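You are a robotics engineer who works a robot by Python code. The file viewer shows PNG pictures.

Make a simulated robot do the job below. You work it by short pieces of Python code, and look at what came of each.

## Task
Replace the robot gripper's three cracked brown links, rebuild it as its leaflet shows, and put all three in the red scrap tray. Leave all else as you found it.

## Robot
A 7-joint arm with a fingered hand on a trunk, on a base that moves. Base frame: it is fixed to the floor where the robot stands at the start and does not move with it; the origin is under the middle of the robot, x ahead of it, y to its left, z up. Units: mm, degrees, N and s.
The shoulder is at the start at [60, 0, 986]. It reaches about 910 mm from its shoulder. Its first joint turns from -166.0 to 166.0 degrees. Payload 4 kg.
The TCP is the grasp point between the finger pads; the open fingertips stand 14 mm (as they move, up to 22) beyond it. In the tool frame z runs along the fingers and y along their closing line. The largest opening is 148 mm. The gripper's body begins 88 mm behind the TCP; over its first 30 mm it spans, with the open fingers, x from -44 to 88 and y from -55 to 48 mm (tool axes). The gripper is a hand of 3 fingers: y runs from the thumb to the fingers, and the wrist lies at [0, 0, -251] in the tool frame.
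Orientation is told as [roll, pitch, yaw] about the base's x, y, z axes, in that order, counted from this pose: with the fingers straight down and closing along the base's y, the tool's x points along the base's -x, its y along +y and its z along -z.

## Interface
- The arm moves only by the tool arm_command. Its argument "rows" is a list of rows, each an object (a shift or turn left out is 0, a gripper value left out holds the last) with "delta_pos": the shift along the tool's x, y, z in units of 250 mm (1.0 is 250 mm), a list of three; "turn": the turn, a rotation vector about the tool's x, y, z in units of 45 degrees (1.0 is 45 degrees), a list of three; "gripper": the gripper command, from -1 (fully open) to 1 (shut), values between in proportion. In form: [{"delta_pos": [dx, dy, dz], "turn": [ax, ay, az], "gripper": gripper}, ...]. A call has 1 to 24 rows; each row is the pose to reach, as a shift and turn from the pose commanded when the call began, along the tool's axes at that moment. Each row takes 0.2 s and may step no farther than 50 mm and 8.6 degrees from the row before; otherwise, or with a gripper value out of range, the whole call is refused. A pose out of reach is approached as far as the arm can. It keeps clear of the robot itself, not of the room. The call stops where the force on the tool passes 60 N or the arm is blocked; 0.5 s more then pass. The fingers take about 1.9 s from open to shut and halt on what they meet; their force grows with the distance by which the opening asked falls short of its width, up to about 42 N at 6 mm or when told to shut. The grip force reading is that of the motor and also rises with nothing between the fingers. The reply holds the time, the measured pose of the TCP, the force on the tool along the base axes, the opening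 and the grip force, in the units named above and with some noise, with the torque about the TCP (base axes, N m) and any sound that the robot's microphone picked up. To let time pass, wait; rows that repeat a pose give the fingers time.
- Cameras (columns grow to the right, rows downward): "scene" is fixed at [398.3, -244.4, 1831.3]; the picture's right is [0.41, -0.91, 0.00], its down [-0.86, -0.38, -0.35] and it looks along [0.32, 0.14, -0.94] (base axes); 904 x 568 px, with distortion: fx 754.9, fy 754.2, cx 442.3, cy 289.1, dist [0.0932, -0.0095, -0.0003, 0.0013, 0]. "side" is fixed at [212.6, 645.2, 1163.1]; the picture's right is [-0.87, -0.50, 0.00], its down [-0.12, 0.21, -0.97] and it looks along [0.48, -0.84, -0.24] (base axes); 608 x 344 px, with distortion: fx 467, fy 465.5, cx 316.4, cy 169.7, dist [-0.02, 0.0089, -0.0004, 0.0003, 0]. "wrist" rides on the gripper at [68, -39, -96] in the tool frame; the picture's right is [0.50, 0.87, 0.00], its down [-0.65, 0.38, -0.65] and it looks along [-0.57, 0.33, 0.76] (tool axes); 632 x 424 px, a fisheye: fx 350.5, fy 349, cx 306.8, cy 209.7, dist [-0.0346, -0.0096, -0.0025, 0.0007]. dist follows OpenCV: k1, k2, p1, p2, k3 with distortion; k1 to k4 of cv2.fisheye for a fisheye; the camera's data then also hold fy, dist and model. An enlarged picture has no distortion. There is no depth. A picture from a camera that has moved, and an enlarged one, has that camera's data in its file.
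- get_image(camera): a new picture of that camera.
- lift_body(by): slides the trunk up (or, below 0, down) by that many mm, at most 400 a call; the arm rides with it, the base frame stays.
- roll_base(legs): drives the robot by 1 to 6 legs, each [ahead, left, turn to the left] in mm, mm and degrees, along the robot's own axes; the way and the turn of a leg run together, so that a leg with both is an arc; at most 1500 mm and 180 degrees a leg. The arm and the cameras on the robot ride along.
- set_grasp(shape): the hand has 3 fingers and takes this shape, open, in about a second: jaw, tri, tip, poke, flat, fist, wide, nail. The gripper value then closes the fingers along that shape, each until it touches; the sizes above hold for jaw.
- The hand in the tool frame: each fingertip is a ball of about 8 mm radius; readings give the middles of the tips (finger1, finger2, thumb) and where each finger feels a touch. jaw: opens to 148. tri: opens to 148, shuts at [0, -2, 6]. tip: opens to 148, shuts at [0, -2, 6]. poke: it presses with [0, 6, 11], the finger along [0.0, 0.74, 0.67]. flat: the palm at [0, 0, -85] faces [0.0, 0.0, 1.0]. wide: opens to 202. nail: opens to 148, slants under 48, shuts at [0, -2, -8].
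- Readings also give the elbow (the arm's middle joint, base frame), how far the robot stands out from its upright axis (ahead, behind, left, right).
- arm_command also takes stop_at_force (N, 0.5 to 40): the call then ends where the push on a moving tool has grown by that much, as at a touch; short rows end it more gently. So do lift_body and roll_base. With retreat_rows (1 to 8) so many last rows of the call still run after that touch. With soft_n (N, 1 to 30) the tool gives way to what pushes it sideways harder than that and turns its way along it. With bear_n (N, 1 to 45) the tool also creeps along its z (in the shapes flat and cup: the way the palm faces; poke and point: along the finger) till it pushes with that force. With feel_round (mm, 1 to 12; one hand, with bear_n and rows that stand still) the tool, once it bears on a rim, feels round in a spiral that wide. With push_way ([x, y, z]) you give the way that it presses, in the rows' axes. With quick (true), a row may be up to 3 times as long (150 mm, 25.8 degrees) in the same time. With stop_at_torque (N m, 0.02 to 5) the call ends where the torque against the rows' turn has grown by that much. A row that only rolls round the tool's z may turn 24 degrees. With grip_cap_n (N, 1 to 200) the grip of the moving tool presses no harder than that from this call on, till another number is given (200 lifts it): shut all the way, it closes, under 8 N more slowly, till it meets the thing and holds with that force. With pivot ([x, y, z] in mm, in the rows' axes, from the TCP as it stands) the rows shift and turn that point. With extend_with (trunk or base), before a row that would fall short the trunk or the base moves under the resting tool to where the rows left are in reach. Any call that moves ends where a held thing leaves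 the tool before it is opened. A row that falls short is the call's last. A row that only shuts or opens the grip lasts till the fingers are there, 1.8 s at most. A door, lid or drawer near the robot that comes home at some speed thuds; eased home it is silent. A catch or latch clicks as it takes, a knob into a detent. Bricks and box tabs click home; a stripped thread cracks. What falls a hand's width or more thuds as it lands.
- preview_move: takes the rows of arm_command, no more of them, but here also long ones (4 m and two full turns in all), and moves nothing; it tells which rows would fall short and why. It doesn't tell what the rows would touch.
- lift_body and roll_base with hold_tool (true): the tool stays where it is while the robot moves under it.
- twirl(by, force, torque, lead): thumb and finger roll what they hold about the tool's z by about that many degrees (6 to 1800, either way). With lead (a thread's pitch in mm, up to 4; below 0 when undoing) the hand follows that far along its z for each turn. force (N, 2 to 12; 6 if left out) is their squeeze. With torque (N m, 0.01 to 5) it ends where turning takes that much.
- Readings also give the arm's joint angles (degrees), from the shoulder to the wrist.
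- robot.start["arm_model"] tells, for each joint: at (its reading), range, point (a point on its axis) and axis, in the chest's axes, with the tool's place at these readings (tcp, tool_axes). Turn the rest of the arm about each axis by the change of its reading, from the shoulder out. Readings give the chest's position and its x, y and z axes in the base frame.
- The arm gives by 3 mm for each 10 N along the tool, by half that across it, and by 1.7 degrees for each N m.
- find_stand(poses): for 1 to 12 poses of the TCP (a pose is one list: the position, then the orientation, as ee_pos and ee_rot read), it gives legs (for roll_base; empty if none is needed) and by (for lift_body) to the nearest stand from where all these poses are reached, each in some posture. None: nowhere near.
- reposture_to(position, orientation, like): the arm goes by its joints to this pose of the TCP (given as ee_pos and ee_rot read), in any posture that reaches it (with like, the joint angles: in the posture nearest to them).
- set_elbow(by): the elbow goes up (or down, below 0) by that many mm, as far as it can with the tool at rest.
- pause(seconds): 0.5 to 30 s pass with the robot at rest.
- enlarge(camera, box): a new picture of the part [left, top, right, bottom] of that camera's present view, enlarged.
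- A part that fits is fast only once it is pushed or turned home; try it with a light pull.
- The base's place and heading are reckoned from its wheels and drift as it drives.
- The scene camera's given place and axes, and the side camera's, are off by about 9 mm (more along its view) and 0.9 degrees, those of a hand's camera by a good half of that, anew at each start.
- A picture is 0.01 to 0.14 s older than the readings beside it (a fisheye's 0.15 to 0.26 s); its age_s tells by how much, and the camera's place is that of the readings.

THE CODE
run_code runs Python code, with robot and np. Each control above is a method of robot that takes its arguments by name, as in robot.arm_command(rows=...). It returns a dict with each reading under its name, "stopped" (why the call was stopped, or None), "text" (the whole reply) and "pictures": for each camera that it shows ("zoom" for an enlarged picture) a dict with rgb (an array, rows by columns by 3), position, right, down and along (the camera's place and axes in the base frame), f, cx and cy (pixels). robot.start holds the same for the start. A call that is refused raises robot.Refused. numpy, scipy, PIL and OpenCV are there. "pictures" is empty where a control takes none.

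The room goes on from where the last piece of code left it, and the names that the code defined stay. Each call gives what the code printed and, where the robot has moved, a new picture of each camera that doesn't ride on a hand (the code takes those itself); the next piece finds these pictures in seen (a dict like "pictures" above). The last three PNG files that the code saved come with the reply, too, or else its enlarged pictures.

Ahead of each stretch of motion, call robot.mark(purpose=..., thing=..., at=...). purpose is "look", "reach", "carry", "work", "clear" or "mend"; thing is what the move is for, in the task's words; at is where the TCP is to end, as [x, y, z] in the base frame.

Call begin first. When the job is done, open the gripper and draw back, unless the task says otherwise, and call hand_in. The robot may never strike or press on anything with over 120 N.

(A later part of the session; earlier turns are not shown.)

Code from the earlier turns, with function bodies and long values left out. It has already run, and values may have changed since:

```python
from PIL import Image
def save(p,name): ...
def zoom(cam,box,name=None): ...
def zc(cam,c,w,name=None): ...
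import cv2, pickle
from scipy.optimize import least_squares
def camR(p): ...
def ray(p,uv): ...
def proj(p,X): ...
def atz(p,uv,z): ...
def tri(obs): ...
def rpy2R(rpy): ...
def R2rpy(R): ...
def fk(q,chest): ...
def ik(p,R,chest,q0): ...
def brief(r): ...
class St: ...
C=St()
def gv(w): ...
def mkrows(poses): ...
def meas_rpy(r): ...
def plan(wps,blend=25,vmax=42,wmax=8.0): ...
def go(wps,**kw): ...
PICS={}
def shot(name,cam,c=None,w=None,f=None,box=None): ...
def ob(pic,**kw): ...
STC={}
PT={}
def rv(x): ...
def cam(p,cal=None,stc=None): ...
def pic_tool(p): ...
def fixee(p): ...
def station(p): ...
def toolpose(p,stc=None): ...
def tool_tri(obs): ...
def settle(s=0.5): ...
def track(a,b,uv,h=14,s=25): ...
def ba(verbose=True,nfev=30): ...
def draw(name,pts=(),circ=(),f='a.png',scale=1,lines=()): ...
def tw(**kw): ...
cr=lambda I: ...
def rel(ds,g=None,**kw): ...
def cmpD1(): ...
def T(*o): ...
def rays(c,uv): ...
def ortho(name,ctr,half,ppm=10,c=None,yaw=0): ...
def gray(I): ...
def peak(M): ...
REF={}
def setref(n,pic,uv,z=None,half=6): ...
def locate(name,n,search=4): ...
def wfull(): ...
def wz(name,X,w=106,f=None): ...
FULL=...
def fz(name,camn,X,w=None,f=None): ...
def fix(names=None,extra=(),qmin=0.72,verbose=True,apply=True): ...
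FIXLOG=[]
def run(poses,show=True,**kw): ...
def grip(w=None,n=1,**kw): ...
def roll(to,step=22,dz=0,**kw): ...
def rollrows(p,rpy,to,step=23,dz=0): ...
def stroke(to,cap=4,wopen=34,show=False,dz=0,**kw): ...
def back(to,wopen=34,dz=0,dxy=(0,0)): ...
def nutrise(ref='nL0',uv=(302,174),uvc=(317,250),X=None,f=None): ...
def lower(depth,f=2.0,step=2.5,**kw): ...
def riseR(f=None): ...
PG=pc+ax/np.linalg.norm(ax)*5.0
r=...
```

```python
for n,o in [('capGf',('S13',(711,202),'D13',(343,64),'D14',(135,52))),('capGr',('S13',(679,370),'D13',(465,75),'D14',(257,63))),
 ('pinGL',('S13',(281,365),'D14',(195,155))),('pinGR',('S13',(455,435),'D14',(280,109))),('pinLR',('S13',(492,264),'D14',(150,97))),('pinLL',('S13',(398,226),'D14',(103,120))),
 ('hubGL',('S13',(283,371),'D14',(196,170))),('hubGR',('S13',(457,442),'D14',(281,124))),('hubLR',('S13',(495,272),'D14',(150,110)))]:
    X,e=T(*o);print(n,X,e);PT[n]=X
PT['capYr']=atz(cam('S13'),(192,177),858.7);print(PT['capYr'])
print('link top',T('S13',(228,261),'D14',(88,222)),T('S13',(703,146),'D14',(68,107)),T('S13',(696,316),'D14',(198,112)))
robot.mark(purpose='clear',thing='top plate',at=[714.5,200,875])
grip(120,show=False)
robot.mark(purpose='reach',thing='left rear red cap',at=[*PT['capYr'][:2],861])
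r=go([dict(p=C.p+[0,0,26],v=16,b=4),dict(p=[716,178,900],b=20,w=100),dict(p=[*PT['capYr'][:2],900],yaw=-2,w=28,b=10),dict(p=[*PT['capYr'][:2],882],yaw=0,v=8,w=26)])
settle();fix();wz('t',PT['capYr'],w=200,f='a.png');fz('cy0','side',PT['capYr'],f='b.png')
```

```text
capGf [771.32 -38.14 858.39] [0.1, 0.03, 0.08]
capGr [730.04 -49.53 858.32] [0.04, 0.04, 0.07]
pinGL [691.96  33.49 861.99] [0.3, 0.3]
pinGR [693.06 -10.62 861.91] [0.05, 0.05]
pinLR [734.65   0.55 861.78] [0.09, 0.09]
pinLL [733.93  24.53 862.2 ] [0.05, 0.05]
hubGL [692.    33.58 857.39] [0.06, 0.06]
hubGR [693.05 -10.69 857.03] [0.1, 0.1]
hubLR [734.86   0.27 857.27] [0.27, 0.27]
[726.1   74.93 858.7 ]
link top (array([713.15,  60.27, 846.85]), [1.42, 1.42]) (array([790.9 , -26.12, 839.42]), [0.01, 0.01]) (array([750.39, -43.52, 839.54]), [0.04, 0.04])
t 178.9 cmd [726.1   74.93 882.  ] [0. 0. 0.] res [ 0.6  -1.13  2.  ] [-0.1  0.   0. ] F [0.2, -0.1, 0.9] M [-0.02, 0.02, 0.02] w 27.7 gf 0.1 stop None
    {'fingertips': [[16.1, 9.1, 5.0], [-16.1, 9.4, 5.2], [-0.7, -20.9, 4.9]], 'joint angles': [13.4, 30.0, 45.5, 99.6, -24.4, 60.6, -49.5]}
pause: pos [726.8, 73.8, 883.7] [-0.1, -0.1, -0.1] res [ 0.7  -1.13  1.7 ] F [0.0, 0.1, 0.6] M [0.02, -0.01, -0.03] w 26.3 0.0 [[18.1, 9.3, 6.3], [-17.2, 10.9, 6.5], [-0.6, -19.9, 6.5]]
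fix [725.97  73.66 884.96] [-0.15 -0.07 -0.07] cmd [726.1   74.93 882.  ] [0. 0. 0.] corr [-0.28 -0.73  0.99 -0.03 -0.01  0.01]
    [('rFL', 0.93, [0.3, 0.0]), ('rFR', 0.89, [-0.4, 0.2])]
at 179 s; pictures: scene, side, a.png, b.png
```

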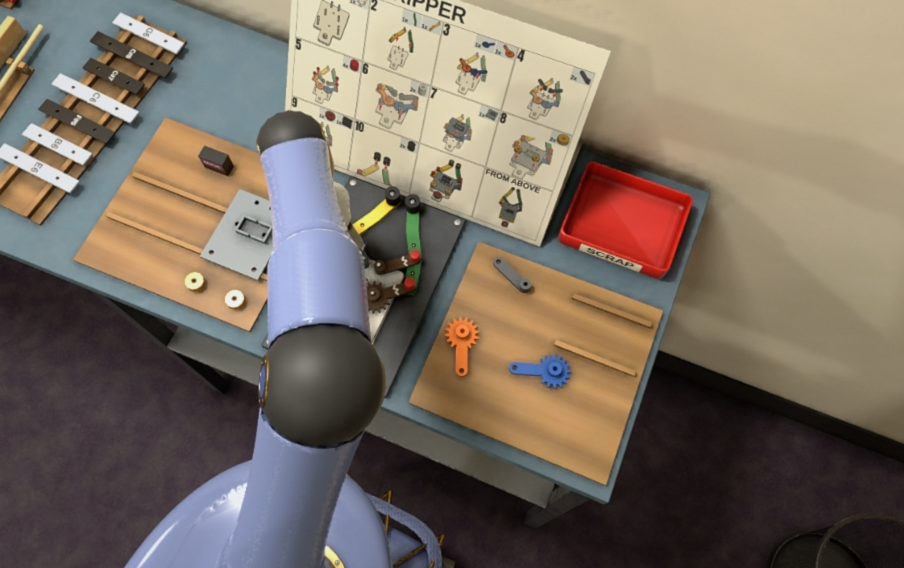

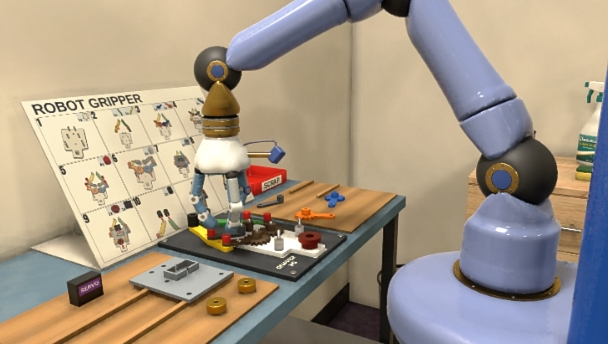

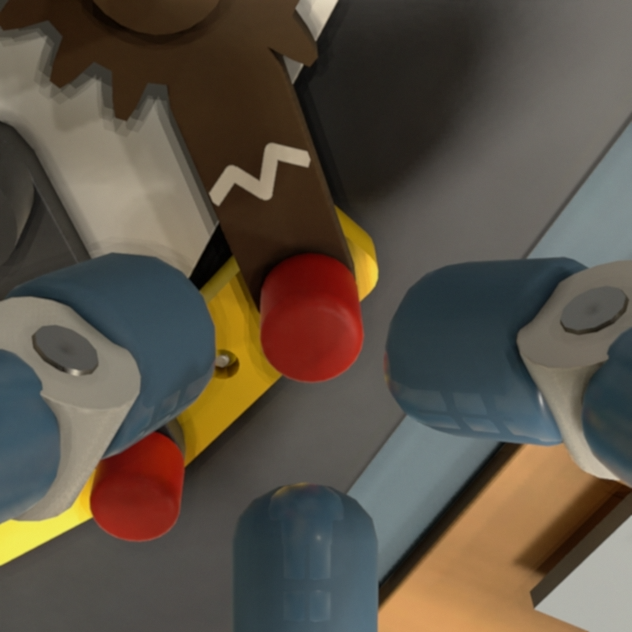

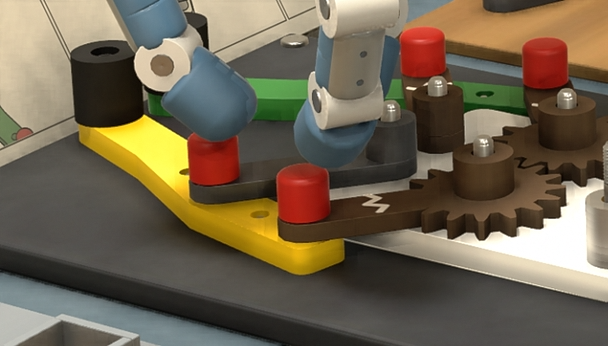

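```python
fs,fd=FULL['scene'],FULL['side']
Lp=np.array([tri([(cam(fs),a),(cam(fd),b)])[0] for a,b in [((541,245),(253,197)),((611,51),(197,86)),((283,150),(101,269))]]);print(Lp)
Ln=np.cross(Lp[1]-Lp[0],Lp[2]-Lp[0]);Ln/=np.linalg.norm(Ln);Ln*=np.sign(Ln[2]);print(Ln)
def basis(n):
    e2=np.array([0,1.,0]);e2=e2-n*(n@e2);e2/=np.linalg.norm(e2);return np.array([np.cross(e2,n),e2,n]).T
NRM={}
def ortho(name,ctr,half,ppm=10,c=None,yaw=0,B=None):
    c=c or cam(name);n=int(2*half*ppm)+1;g=(np.arange(n)-(n-1)/2)/ppm
    V,U=np.meshgrid(g,g,indexing='ij');B=rv([0,0,yaw]) if B is None else B
    X=np.array(ctr)+np.c_[-V.ravel(),-U.ravel(),np.zeros(n*n)]@B.T
    uv=proj(c,X).astype('float32').reshape(n,n,2)
    return cv2.remap(np.asarray(PICS[name]['rgb']).astype('uint8'),uv[...,0],uv[...,1],cv2.INTER_CUBIC,borderValue=0)
def locate(name,n,search=4):
    Tm,half=REF[n];B=NRM.get(n,np.eye(3));I=ortho(name,PT[n],half+search,8,B=B)
    i,j,q=peak(cv2.matchTemplate(gray(I),gray(Tm),cv2.TM_CCOEFF_NORMED))
    X=PT[n]+B@np.array([-(j-search*8)/8,-(i-search*8)/8,0])
    return proj(cam(name),X),q,X
def onplane(c,uv,X0,n):
    o,d=ray(c,uv);return o+d*((X0-o)@n)/(d@n)
LB=basis(Ln);good=[]
for i,uv in enumerate([(446,182),(511,207),(498,177),(531,188),(441,193),(412,146),(386,165),(375,160),(456,130),(530,158),(490,116),(399,97)]):
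    n='lf%d'%i;X=onplane(cam(fs),uv,Lp[0],Ln);PT[n]=X;NRM[n]=LB
    fz('ls%d'%i,'scene',X);fz('ld%d'%i,'side',X)
    REF[n]=(ortho('ls%d'%i,X,12,8,B=LB),12);b,q,_=locate('ld%d'%i,n,6)
    X2,e=T('ls%d'%i,proj(cam('ls%d'%i),X),'ld%d'%i,b);print(n,X2,e,round(float(q),2),((X2-Lp[0])@Ln).round(2))
    if q>0.7: good.append(X2)
G=np.array(good);cG=G.mean(0);Ln2=np.linalg.svd(G-cG)[2][2];Ln2*=np.sign(Ln2[2]);print(Ln2,(G-cG)@Ln2)
Image.fromarray(np.vstack([np.hstack([REF['lf%d'%(i+6*j)][0] for i in range(6)]) for j in range(2)])).save('a.png')
```

```text
[[ 873.4  -192.07  829.96]
 [1023.73 -185.74 1084.32]
 [ 856.24  226.71  827.15]]
[-0.86 -0.03  0.51]
lf0 [887.35 -33.76 865.52] [3.61, 3.61] 0.14 1.07
lf1 [ 890.27 -134.83  864.07] [3.34, 3.34] 0.04 1.03
lf2 [ 910.26 -102.65  901.17] [0.1, 0.1] 0.55 1.7
lf3 [ 912.32 -152.64  897.34] [3.28, 3.28] 0.07 -0.43
lf4 [881.8  -27.73 844.63] [0.14, 0.14] 0.2 -4.98
lf5 [905.31  28.7  900.94] [0.05, 0.05] 0.99 1.66
lf6 [881.5   61.23 861.69] [0.02, 0.02] 0.99 1.13
lf7 [881.55  79.17 863.07] [0.02, 0.02] 0.99 1.22
lf8 [931.1  -27.61 941.99] [0.0, 0.0] 0.94 2.18
lf9 [ 935.43 -135.25  941.99] [2.73, 2.73] -0.2 1.88
lf10 [950.75 -67.79 973.81] [0.05, 0.05] 0.98 2.75
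lf11 [936.74  61.17 957.54] [0.01, 0.01] 0.99 2.42
[-0.87 -0.03  0.5 ] [-0.02 -0.02  0.06 -0.07  0.06 -0.  ]
at 179 s; pictures: a.png
```

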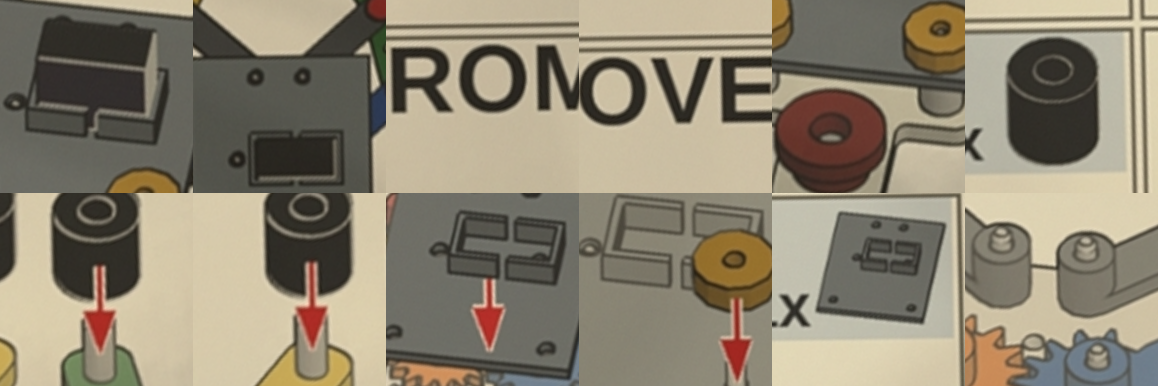

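```python
Ln=Ln2;LB=basis(Ln)
for i,uv in enumerate([(446,182),(511,207),(498,177),(531,188),(441,193),(412,146),(386,165),(375,160),(456,130),(530,158),(490,116),(399,97)]):
    n='lf%d'%i;X=onplane(cam(fs),uv,cG,Ln);PT[n]=X;NRM[n]=LB;REF[n]=(ortho('ls%d'%i,X,12,8,B=LB),12)
for n,uv in [('yh1',(259,144)),('yh2',(392,24)),('gh1',(703,146)),('gh2',(696,316))]: setref(n,'S13',uv,839.5,6)
FIX=['txtG','txtR','txtJ','rFL','rFR','rRR','rRL','tipY','tipG','orHole','blHole','grHole','orHub','blHub','grHub','lf0','lf1','lf2','lf3','lf5','lf6','lf7','lf8','lf11']
def fix(names=None,extra=(),qmin=0.75,verbose=True,apply=True):
    p=wfull();s=p['st'];STC.pop(s,None);c=cam(p);got=[]
    for n in (names or FIX):
        d=camR(c)@(PT[n]-c['position']);uv=proj(c,PT[n])
        if d[2]<0.55*np.linalg.norm(d) or not(22<uv[0]<610 and 18<uv[1]<406) or np.linalg.norm(d)>420: continue
        nm='f%d_%s'%(s,n);wz(nm,PT[n]);uv,q,X=locate(nm,n,6)
        if q>qmin: got.append((nm,n,uv,q))
        else: PICS.pop(nm)
    got+=[(a,b,np.array(c_,float),1.) for a,b,c_ in extra]
    def f(x):
        res=[]
        for nm,n,uv,q in got:
            cc=cam(nm,None,{s:x});o,d=ray(cc,uv);v=PT[n]-o;res+=list(np.cross(d,v)/(0.12+np.linalg.norm(v)*0.0008))
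        return np.r_[res,x[:3]/1.2,x[3:]/0.08]
    so=least_squares(f,np.zeros(6),loss='soft_l1');STC[s]=so.x;a,R=toolpose(p);sd=np.sqrt(np.diag(np.linalg.inv(so.jac.T@so.jac)))
    if verbose:
        print('fix',a,R2rpy(R),'sd',sd[:3],'cmd',C.p,C.rpy,'corr',so.x)
        er=lambda nm,n,uv:(lambda o,d:round(float(np.linalg.norm(np.cross(d,PT[n]-o))),1))(*ray(cam(nm),uv))
        print('   ',[(n,round(float(q),2),er(nm,n,uv)) for nm,n,uv,q in got])
    FIXLOG.append((s,got))
    if apply and len(got)>=2: C.p=a.copy()
    return a,R
a,R=fix(FIX+['yh1','yh2','gh1','gh2'])
print(atz(cam('t'),(313,343),858.7),PT['capYr'])
Image.new('RGB',(8,8)).save('a.png')
```

```text
fix [725.61  73.38 885.15] [-0.17 -0.05  0.02] sd [0.29 0.31 0.31] cmd [725.97  73.66 884.96] [0. 0. 0.] corr [-0.64 -1.02  1.18 -0.05  0.02  0.1 ]
    [('rFL', 0.93, 0.0), ('rFR', 0.89, 0.2), ('lf0', 0.99, 0.2), ('lf6', 0.92, 0.0), ('lf7', 1.0, 0.1), ('lf8', 0.91, 0.3), ('gh1', 0.79, 0.3), ('gh2', 0.86, 0.2)]
[726.15  75.42 858.7 ] [726.1   74.93 858.7 ]
at 179 s; pictures: a.png
```

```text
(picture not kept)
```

```python
r=go([dict(p=[726.1,75.1,874],v=8),dict(p=[726.1,75.1,861.2],w=24,v=6)],blend=4,stop_at_force=3)
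r=grip(n=3,grip_cap_n=4)
CY_pick=(C.p.copy(),C.rpy.copy())
fz('cy1','side',PT['capYr'],f='a.png');wfull();wz('cy1w',PT['capYr'],w=200,f='b.png')
robot.mark(purpose='work',thing='left rear red cap',at=[726.1,75.1,864])
r=rel([[0,0,1],[0,0,2],[0,0,3]],stop_at_force=4)
fz('cy2','side',PT['capYr'],f='c.png')
for n,uv in [('fingerEnd',(303,262)),('tipY',(105,52)),('gear',(480,215)),('hub',(485,160)),('base',(560,275))]:
    print(n,track('cy1','cy2',uv,h=12,s=16)[0]-uv,end='; ')
```

```text
t 181.0 cmd [726.1  75.1 861.2] [0. 0. 0.] res [ 0.6  1.9 -1.2] [-0.1  0.  -0.1] F [1.0, 0.3, 0.3] M [0.0, -0.02, -0.02] w 25.1 gf 0.1 stop None
    {'fingertips': [[18.1, 9.3, 6.3], [-17.2, 9.7, 6.1], [0.7, -20.3, 5.8]], 'joint angles': [11.9, 32.2, 43.9, 101.0, -26.3, 57.4, -47.9]}
t 182.3 cmd [726.1  75.1 861.2] [0. 0. 0.] res [ 0.6  1.4 -1.1] [-0.1 -0.1 -0.1] F [-0.6, -1.1, 0.3] M [0.01, -0.01, -0.03] w 11.0 gf 4.3 stop None
    {'mean force': [0.23, -0.59, 0.23], 'fingertips': [[12.3, 7.4, 5.7], [-10.9, 6.1, 6.1], [-0.1, -13.1, 6.4]], 'touch': [[6.6, 4.8, 4.4], [-6.0, 3.3, 5.1], [1.1, -7.9, 6.3]], 'joint angles': [11.9, 32.1, 43.9, 101.0, -26.3, 57.4, -47.9]}
t 183.2 cmd [726.1  75.1 864.2] [0. 0. 0.] res [ 1.   1.5 -1.6] [-0.1 -0.1 -0.1] F [0.2, -1.8, -0.8] M [-0.02, 0.0, 0.0] w 10.6 gf 4.5 stop None
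    {'fingertips': [[12.3, 7.4, 5.7], [-11.4, 7.3, 6.6], [-0.1, -13.1, 6.4]], 'touch': [[6.3, 4.2, 6.5], [-6.3, 4.0, 6.0], [-0.4, -7.1, 5.6]], 'joint angles': [12.0, 31.9, 44.0, 100.9, -26.1, 57.8, -47.9]}
fingerEnd [-0.34 -5.23]; tipY [-0.92 -6.93]; gear [ 0.1 -3.7]; hub [-0.09 -2.45]; base [-0.06 -0.09];
at 183 s; pictures: scene, side, a.png, b.png, c.png
```

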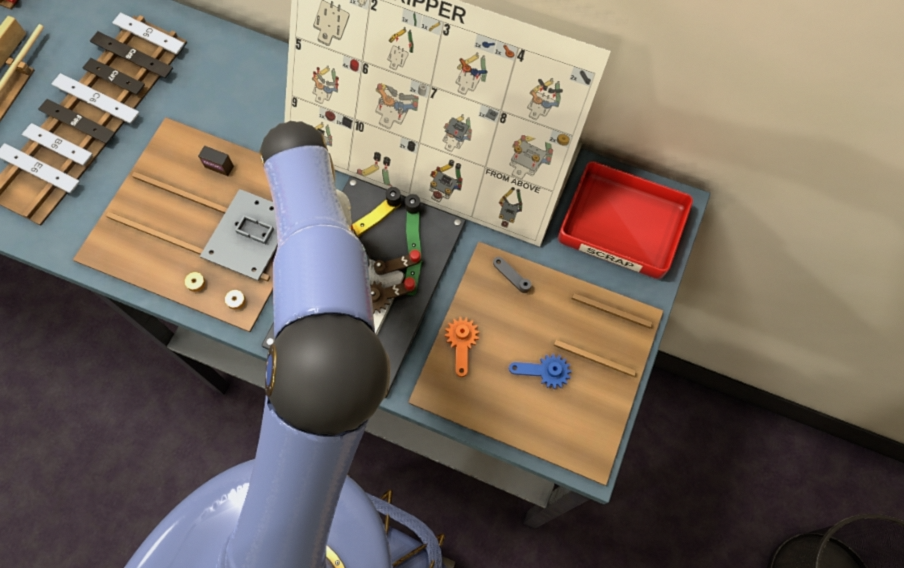

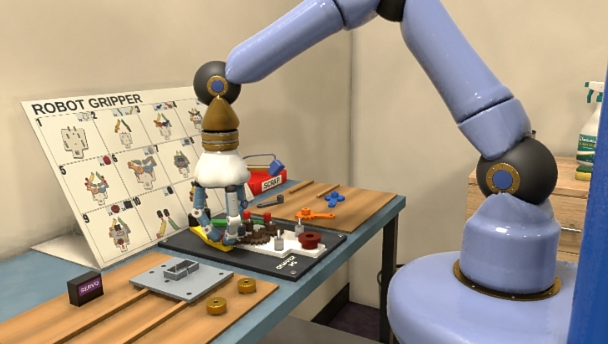

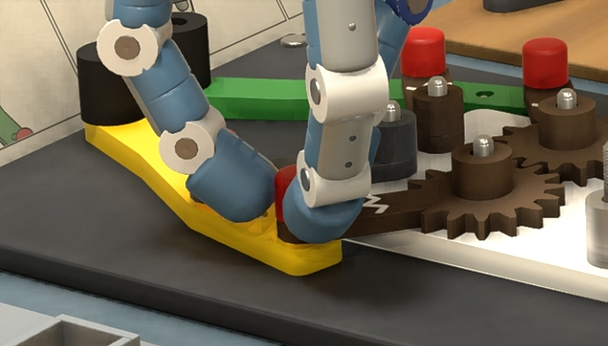

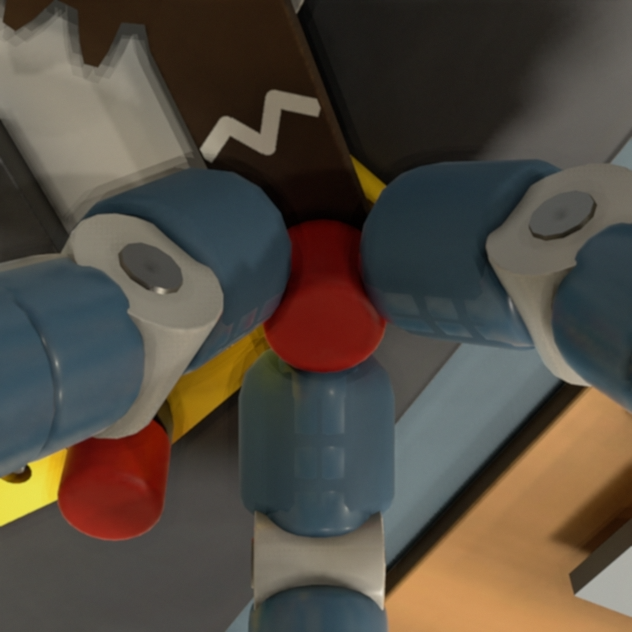

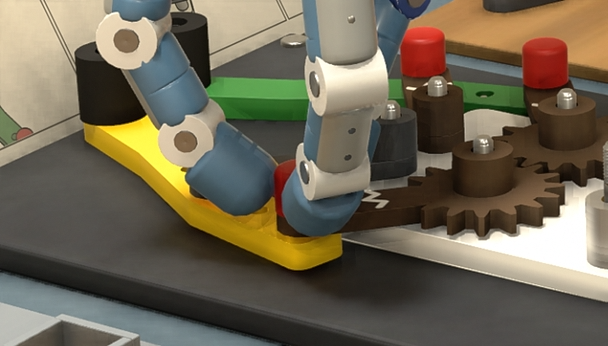

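```python
r=rel([[0,-0.5,-1.0]],grip_cap_n=7)
r=roll(40,step=8,stop_at_torque=0.2)
fz('cy3','side',PT['capYr'],f='c.png');wfull();wz('t',PT['capYr'],w=200,f='b.png')
def ych(a,b):
    for n,uv in [('fingerEnd',(303,262)),('tipY',(105,52)),('gear',(480,215)),('hub',(485,160)),('base',(560,275))]:
        print(n,(track(a,b,uv,h=12,s=16)[0]-uv).round(1),end='; ')
    print()
ych('cy0','cy3')
```

```text
t 183.7 cmd [726.1  74.6 863.2] [0. 0. 0.] res [-0.3  0.5 -2.2] [-0.1 -0.1 -0.1] F [2.1, -0.7, -1.7] M [-0.01, -0.02, 0.0] w 11.3 gf 7.1 stop None
    {'fingertips': [[12.5, 6.1, 4.9], [-11.1, 6.1, 4.2], [-0.1, -13.1, 6.4]], 'touch': [[6.9, 4.2, 5.3], [-5.9, 4.1, 4.8], [-0.3, -7.0, 5.7]], 'joint angles': [12.1, 31.9, 44.0, 101.1, -26.1, 57.6, -48.0]}
t 185.3 cmd [726.1  74.6 863.2] [ 0.  0. 40.] res [-0.1  1.6 -3.3] [0.  0.1 0. ] F [-0.7, -0.9, -1.0] M [-0.01, 0.01, -0.02] w 10.2 gf 6.9 stop None
    {'fingertips': [[9.9, 6.0, 4.7], [-9.3, 3.6, 4.4], [-0.1, -10.8, 4.7]], 'touch': [[7.1, 3.7, 4.9], [-6.3, 3.2, 4.1], [0.4, -6.6, 5.3]], 'joint angles': [18.4, 36.2, 53.8, 100.8, -33.3, 60.5, -82.7]}
fingerEnd [ 1.3 -8.1]; tipY [-14.3  -0.1]; gear [ 2.6 -7.9]; hub [ 0.1 -7.8]; base [-0.2 -0.1];
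at 185 s; pictures: scene, side, c.png, b.png
```

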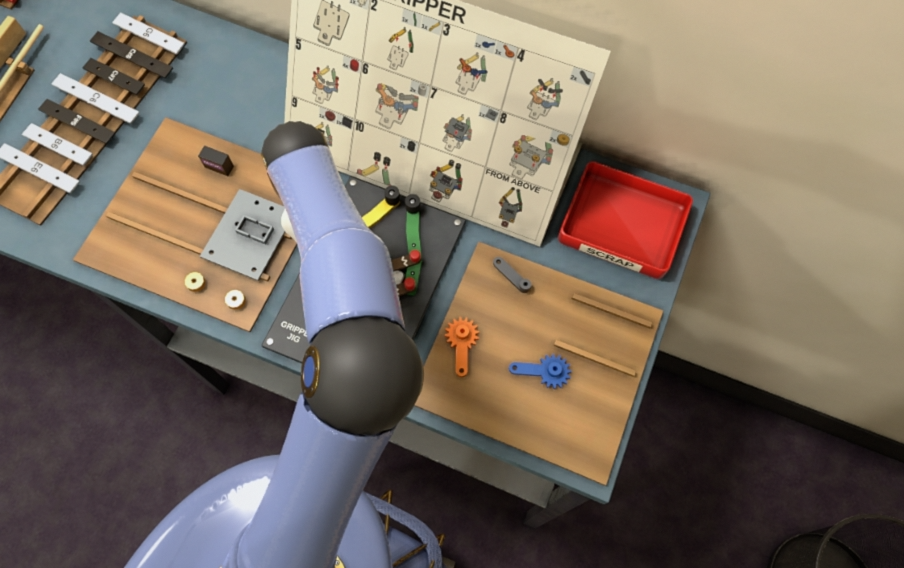

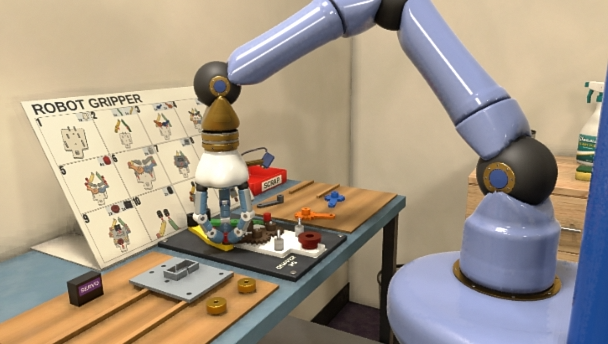

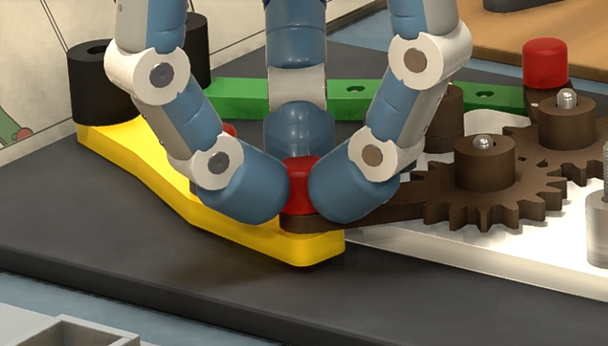

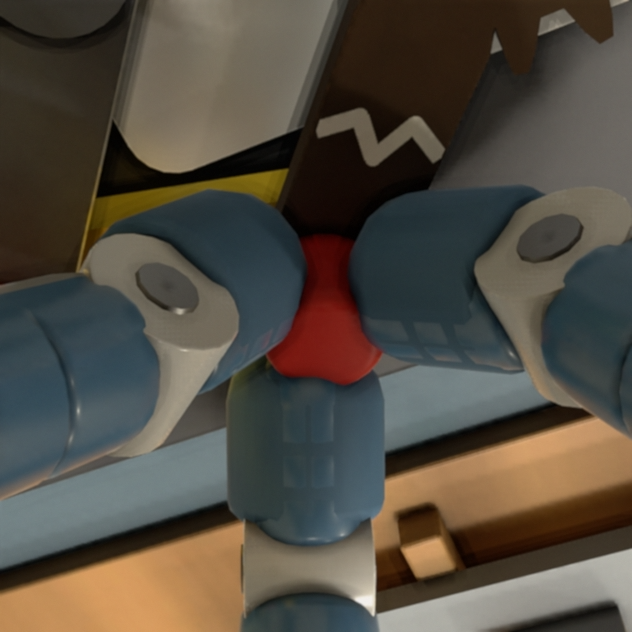

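```python
r=rel([[0,0,-1],[0,0,-2],[0,0,-3],[0,0,-3.8]],stop_at_force=4,grip_cap_n=4)
r=grip(22)
fz('cy4','side',PT['capYr'],f='c.png');ych('cy0','cy4')
a,R=fix(FIX+['gh1','gh2'],apply=True);wz('t',PT['capYr'],w=200,f='b.png')
```

```text
t 186.3 cmd [726.1  74.6 859.4] [ 0.  0. 40.] res [ 0.6  0.9 -1.9] [-0.1  0.1  0. ] F [0.0, -0.8, 3.4] M [0.02, 0.02, -0.03] w 10.0 gf 4.5 stop None
    {'fingertips': [[11.6, 5.3, 5.3], [-9.3, 6.4, 4.7], [-0.1, -10.8, 4.7]], 'touch': [[8.8, 4.3, 8.7], [-3.9, 3.2, 5.4], [0.1, -7.1, 4.9]], 'joint angles': [18.3, 36.4, 53.6, 101.1, -33.5, 60.1, -82.5]}
t 187.6 cmd [726.1  74.6 859.4] [ 0.  0. 40.] res [ 0.9  1.  -2.3] [-0.1  0.1  0.1] F [0.2, -0.2, 2.1] M [-0.06, 0.05, -0.02] w 21.5 gf 0.0 stop None
    {'mean force': [0.03, -0.14, 2.03], 'fingertips': [[17.0, 8.5, 4.8], [-14.3, 8.2, 5.3], [0.0, -17.1, 5.9]], 'touch': [[17.0, 5.3, 14.1], None, None], 'joint angles': [18.2, 36.4, 53.6, 101.0, -33.5, 60.1, -82.5]}
fingerEnd [ 3.8 -0.5]; tipY [-16.   -2.7]; gear [ 4.4 -0.4]; hub [ 0.2 -0.2]; base [-0.2 -0.1]; 
fix [726.72  74.83 858.7 ] [-0.15  0.03 40.09] sd [0.35 0.15 0.2 ] cmd [726.1  74.6 859.4] [ 0.  0. 40.] corr [ 0.19 -1.73  0.66 -0.01 -0.07  0.04]
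    [('txtG', 0.99, 0.1), ('txtJ', 0.89, 0.1), ('rRL', 0.93, 0.5), ('lf6', 1.0, 0.1), ('lf7', 1.0, 0.1)]
at 188 s; pictures: scene, side, c.png, b.png
```

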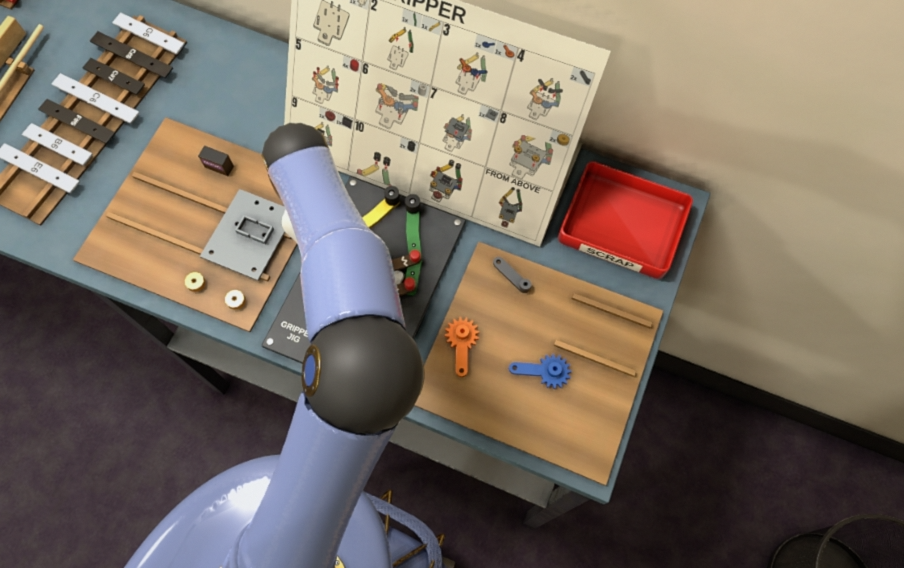

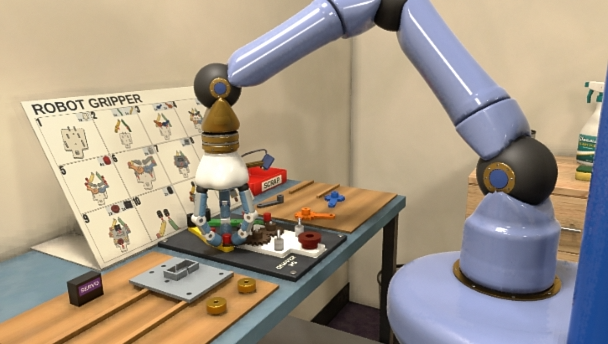

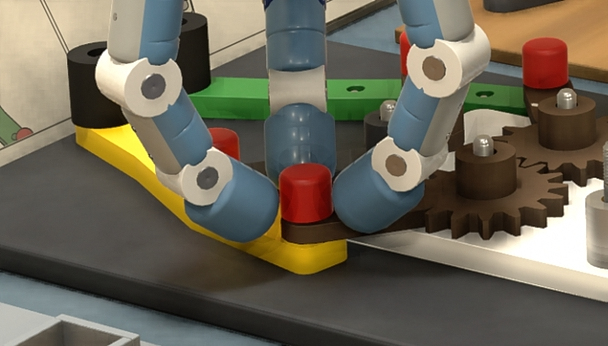

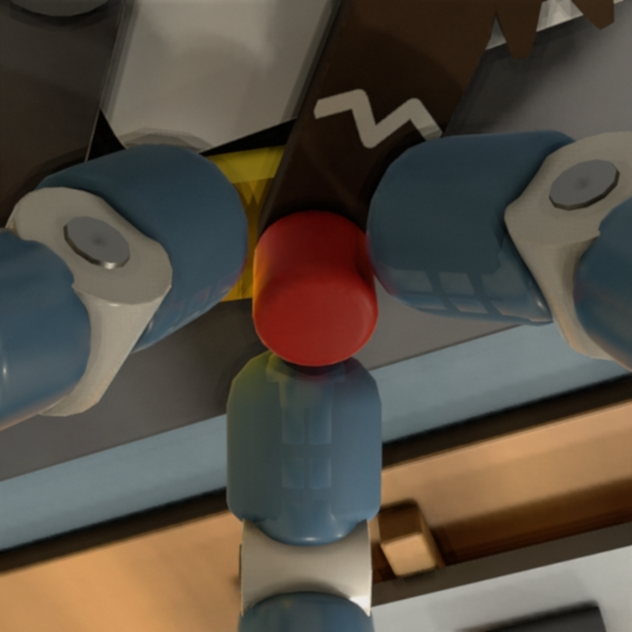

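```python
cap=atz(cam('t'),(315,323),858.7);print(cap)
def pol(r,a): return r*np.array([np.cos(np.radians(a)),np.sin(np.radians(a)),0])
P=cap+pol(3.5,238);P[2]=861.5
r=go([dict(p=C.p+[0,0,3],v=3,b=1),dict(p=P,yaw=62,v=3)],show=False)
r=lower(8,f=10,step=1.5)
fz('cy5','side',PT['capYr'],f='a.png');ych('cy4','cy5')
r=grip(n=2,grip_cap_n=10)
fz('cy6','side',PT['capYr'],f='c.png');ych('cy4','cy6');wfull();wz('t',PT['capYr'],w=200,f='b.png')
```

```text
[725.45  74.75 858.7 ]
t 190.8 cmd [723.59  71.78 857.9 ] [ 0.  0. 62.] res [-1.29  1.32  0.  ] [-0.1  0.2  0.1] F [-0.4, -0.7, 5.6] M [-0.07, 0.08, 0.02] w 21.9 gf 0.1 stop stopped in row 6: the force on the tool changed by as much as was asked; the commanded pose now lies on the row's line, as far along as the tool got
    {'fingertips': [[16.1, 9.9, 6.0], [-15.0, 8.8, 5.5], [-0.1, -19.6, 6.0]], 'touch': [[14.4, 7.7, 14.8], None, None], 'joint angles': [21.5, 38.0, 58.3, 102.0, -36.9, 61.5, -102.0]}
fingerEnd [1.2 0.5]; tipY [-0.4  1.1]; gear [-1.4  1.8]; hub [-0.   0.5]; base [ 0.  -0.1]; 
t 192.2 cmd [723.59  71.78 857.9 ] [ 0.  0. 62.] res [ 0.51  0.82 -1.6 ] [-0.1  0.1  0.1] F [-0.2, 1.0, 0.2] M [0.02, 0.03, -0.04] w 13.3 gf 8.6 stop None
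    {'mean force': [-0.28, -0.43, 3.2], 'fingertips': [[8.3, 3.7, 4.8], [-12.5, 6.8, 4.3], [0.1, -12.7, 5.1]], 'touch': [[2.1, 2.7, 4.9], [-9.0, 4.6, 5.0], [-1.7, -7.8, 4.1]], 'joint angles': [21.5, 38.1, 58.3, 102.0, -36.9, 61.3, -101.9]}
fingerEnd [-3.5  0.3]; tipY [ 0.7 -0.2]; gear [-5.2  1.2]; hub [0.  0.3]; base [ 0.  -0.1];
at 192 s; pictures: scene, side, a.png, c.png, b.png
```

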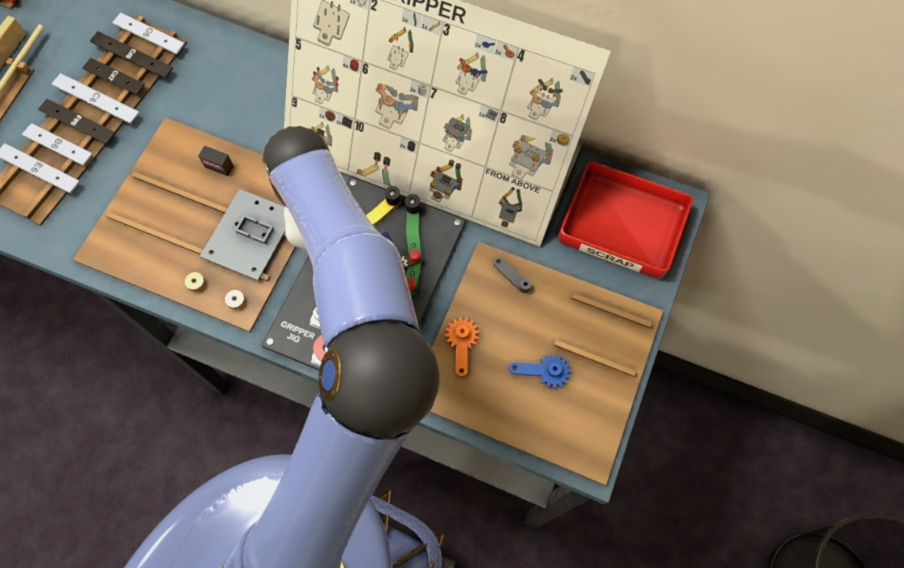

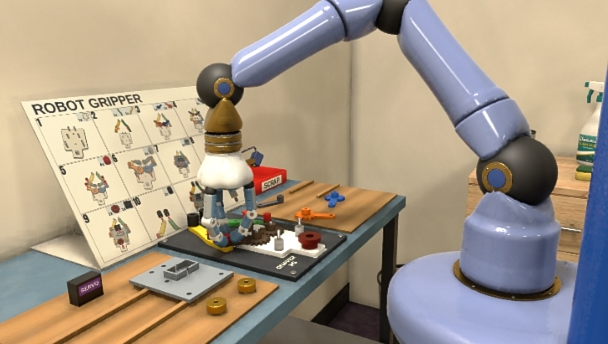

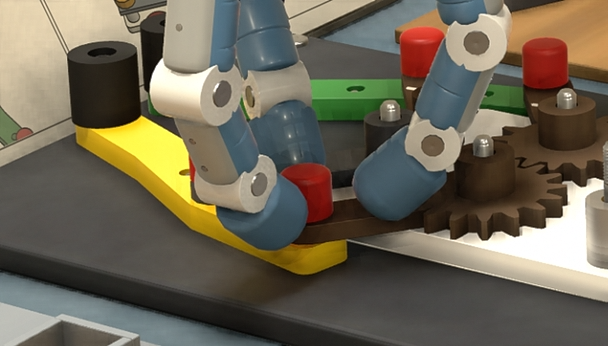

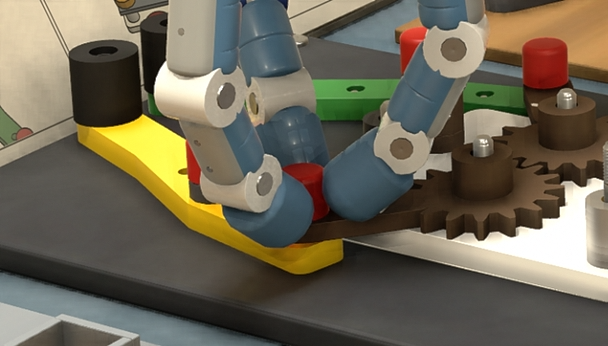

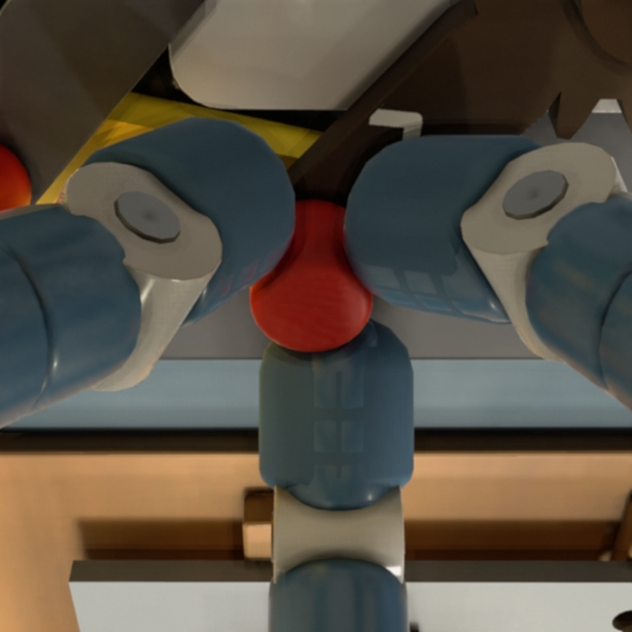

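```python
def torpy(R,ref):
    e=R2rpy(R);e[2]+=360*round((ref-e[2])/360);return e
def tiltrows(az,degs,piv,dz=None):
    """side az goes down; piv in base frame"""
    R=rpy2R(C.rpy);w=np.cross([0,0,1.],pol(1,az));out=[]
    for i,t in enumerate(degs):
        Q=rv(w*t);out.append((piv+Q@(C.p-piv)+[0,0,0 if dz is None else dz[i]],torpy(Q@R,C.rpy[2]),None))
    return out
piv=C.p+pol(2,212)+[0,0,-5]
r=run(tiltrows(212,[0.5,1.5,3,4.5,6,7.5,8.5],piv,dz=[-0.6,-1.0,-1.2,-1.2,-1.2,-1.2,-1.2]),stop_at_force=15)
print(r.get('heard'))
fz('cy7','side',PT['capYr'],f='c.png');ych('cy4','cy7');wfull();wz('t',PT['capYr'],w=200,f='b.png')
```

```text
t 194.1 cmd [722.95  71.38 856.94] [-4.27 -7.35 62.27] res [-0.75  0.52  0.76] [-0.03  0.15  0.03] F [-0.8, -1.8, 3.5] M [-0.02, 0.02, 0.0] w 12.3 gf 9.9 stop None
    {'fingertips': [[6.8, 4.1, 3.4], [-12.9, 7.6, 6.1], [0.1, -12.7, 5.1]], 'touch': [[2.5, 3.1, 7.8], [-8.8, 5.9, 4.1], [-2.1, -8.9, 5.1]], 'joint angles': [27.3, 33.2, 60.6, 110.7, -38.2, 49.0, -100.5]}
None
fingerEnd [-2.5  1. ]; tipY [9.6 1.7]; gear [-5.5  1.1]; hub [-0.2  0.2]; base [-0.2 -0. ];
at 194 s; pictures: scene, side, c.png, b.png
```

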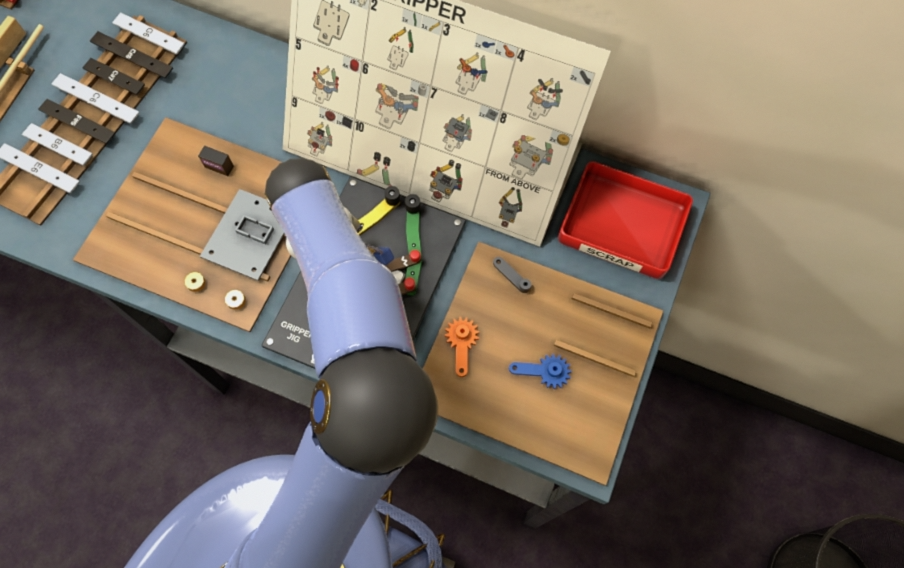

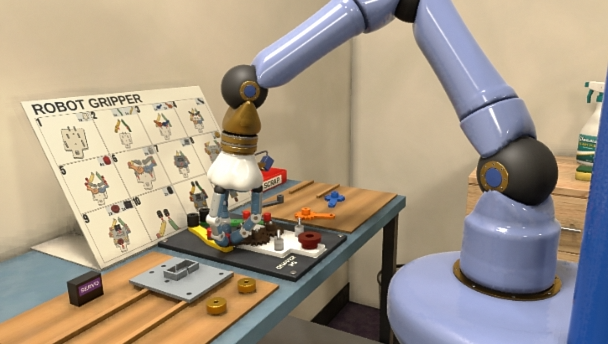

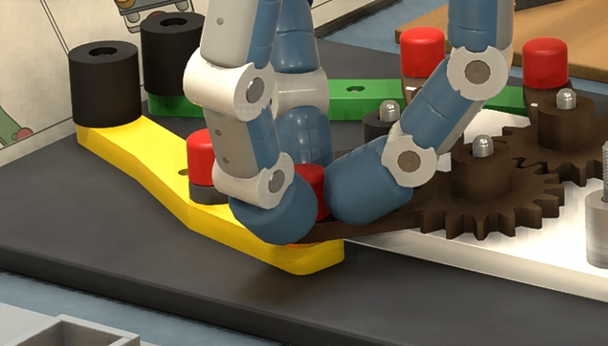

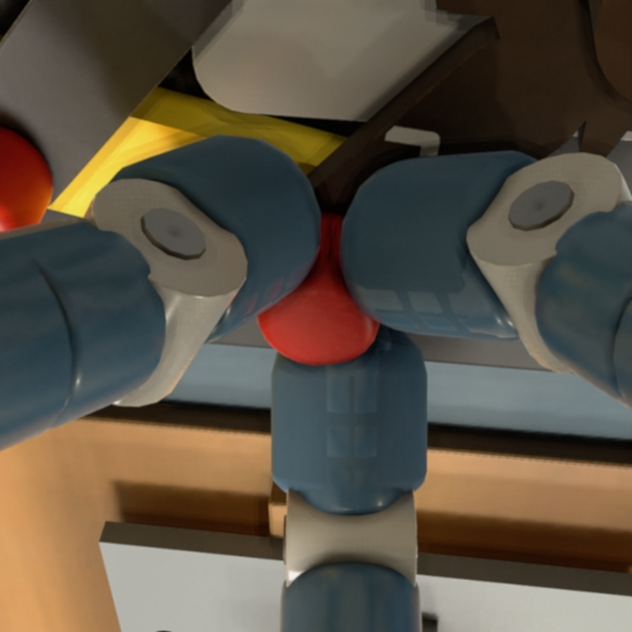

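```python
piv=C.p+pol(2,212)+[0,0,-5]
r=run(tiltrows(212,[0.7,2,3.5,5,6.5,8,9.3,10],piv),stop_at_force=15,grip_cap_n=14)
print(r.get('heard'))
fz('cy8','side',PT['capYr'],f='c.png');ych('cy4','cy8');wfull();wz('t',PT['capYr'],w=200,f='b.png')
```

```text
t 196.2 cmd [722.19  70.9  857.21] [ -9.5  -15.95  63.33] res [-2.49  1.6  -0.81] [ 0.1  -0.05  0.07] F [-2.4, -1.8, -0.1] M [-0.03, 0.06, 0.04] w 11.3 gf 11.7 stop None
    {'fingertips': [[4.7, 3.2, 3.2], [-10.4, 7.8, 5.6], [0.5, -12.3, 3.8]], 'touch': [[2.1, 2.2, 6.8], [-8.7, 4.0, 5.3], [-1.8, -7.7, 3.0]], 'joint angles': [33.6, 27.6, 62.3, 120.5, -40.7, 33.0, -98.2]}
None
fingerEnd [-7.3  0.3]; tipY [ 9.  -1.7]; gear [-6.   0.6]; hub [-0.8 -0. ]; base [11.9  2.9];
at 196 s; pictures: scene, side, c.png, b.png
```

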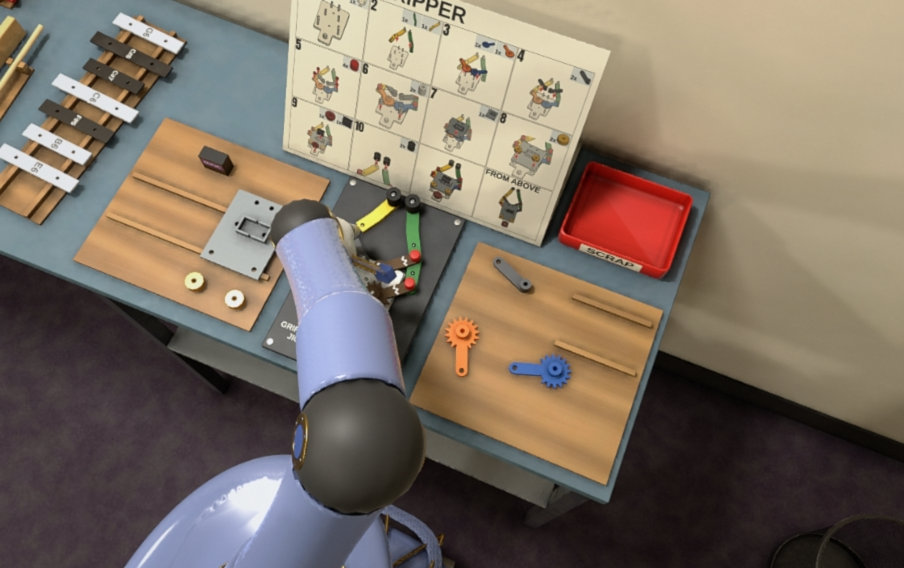

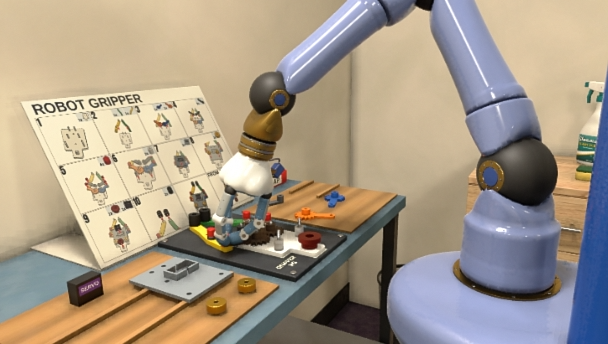

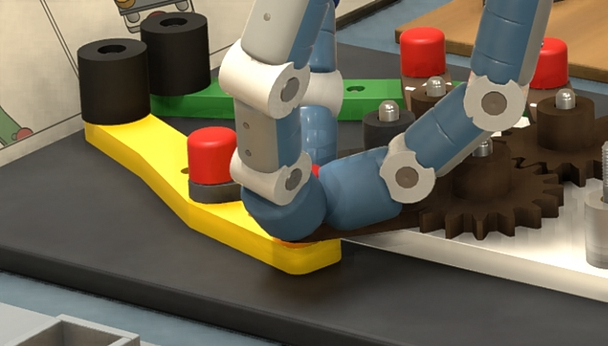

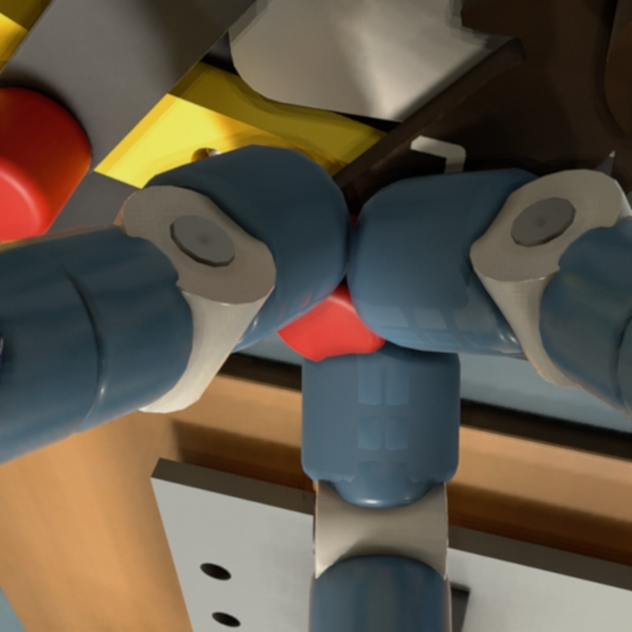

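```python
r=rel([pol(d,230)+[0,0,0.1*d] for d in (1,2,3,4,5,6,7,8)],stop_at_force=13)
print(r.get('heard'))
fz('cy9','side',PT['capYr'],f='c.png');ych('cy4','cy9');wfull();wz('t',PT['capYr'],w=200,f='b.png')
```

```text
t 197.9 cmd [717.04  64.77 858.01] [ -9.5  -15.95  63.33] res [ 0.76  4.23 -1.11] [ 0.1  -0.35  0.27] F [3.6, 5.1, 0.0] M [0.15, -0.08, 0.02] w 10.3 gf 13.6 stop None
    {'fingertips': [[1.0, 2.2, 2.5], [-12.3, 4.9, 5.0], [-0.1, -8.6, 3.2]], 'touch': [[-0.5, 0.9, 8.7], [-12.2, 1.3, 11.2], [-3.2, -8.2, 6.0]], 'joint angles': [35.5, 27.0, 63.3, 121.7, -40.1, 32.1, -99.2]}
None
fingerEnd [ 0.1 -8.5]; tipY [4.3 1.9]; gear [-2.8 -8.8]; hub [ 0.4 -9.1]; base [ 0.9 -0.1];
at 198 s; pictures: scene, side, c.png, b.png
```

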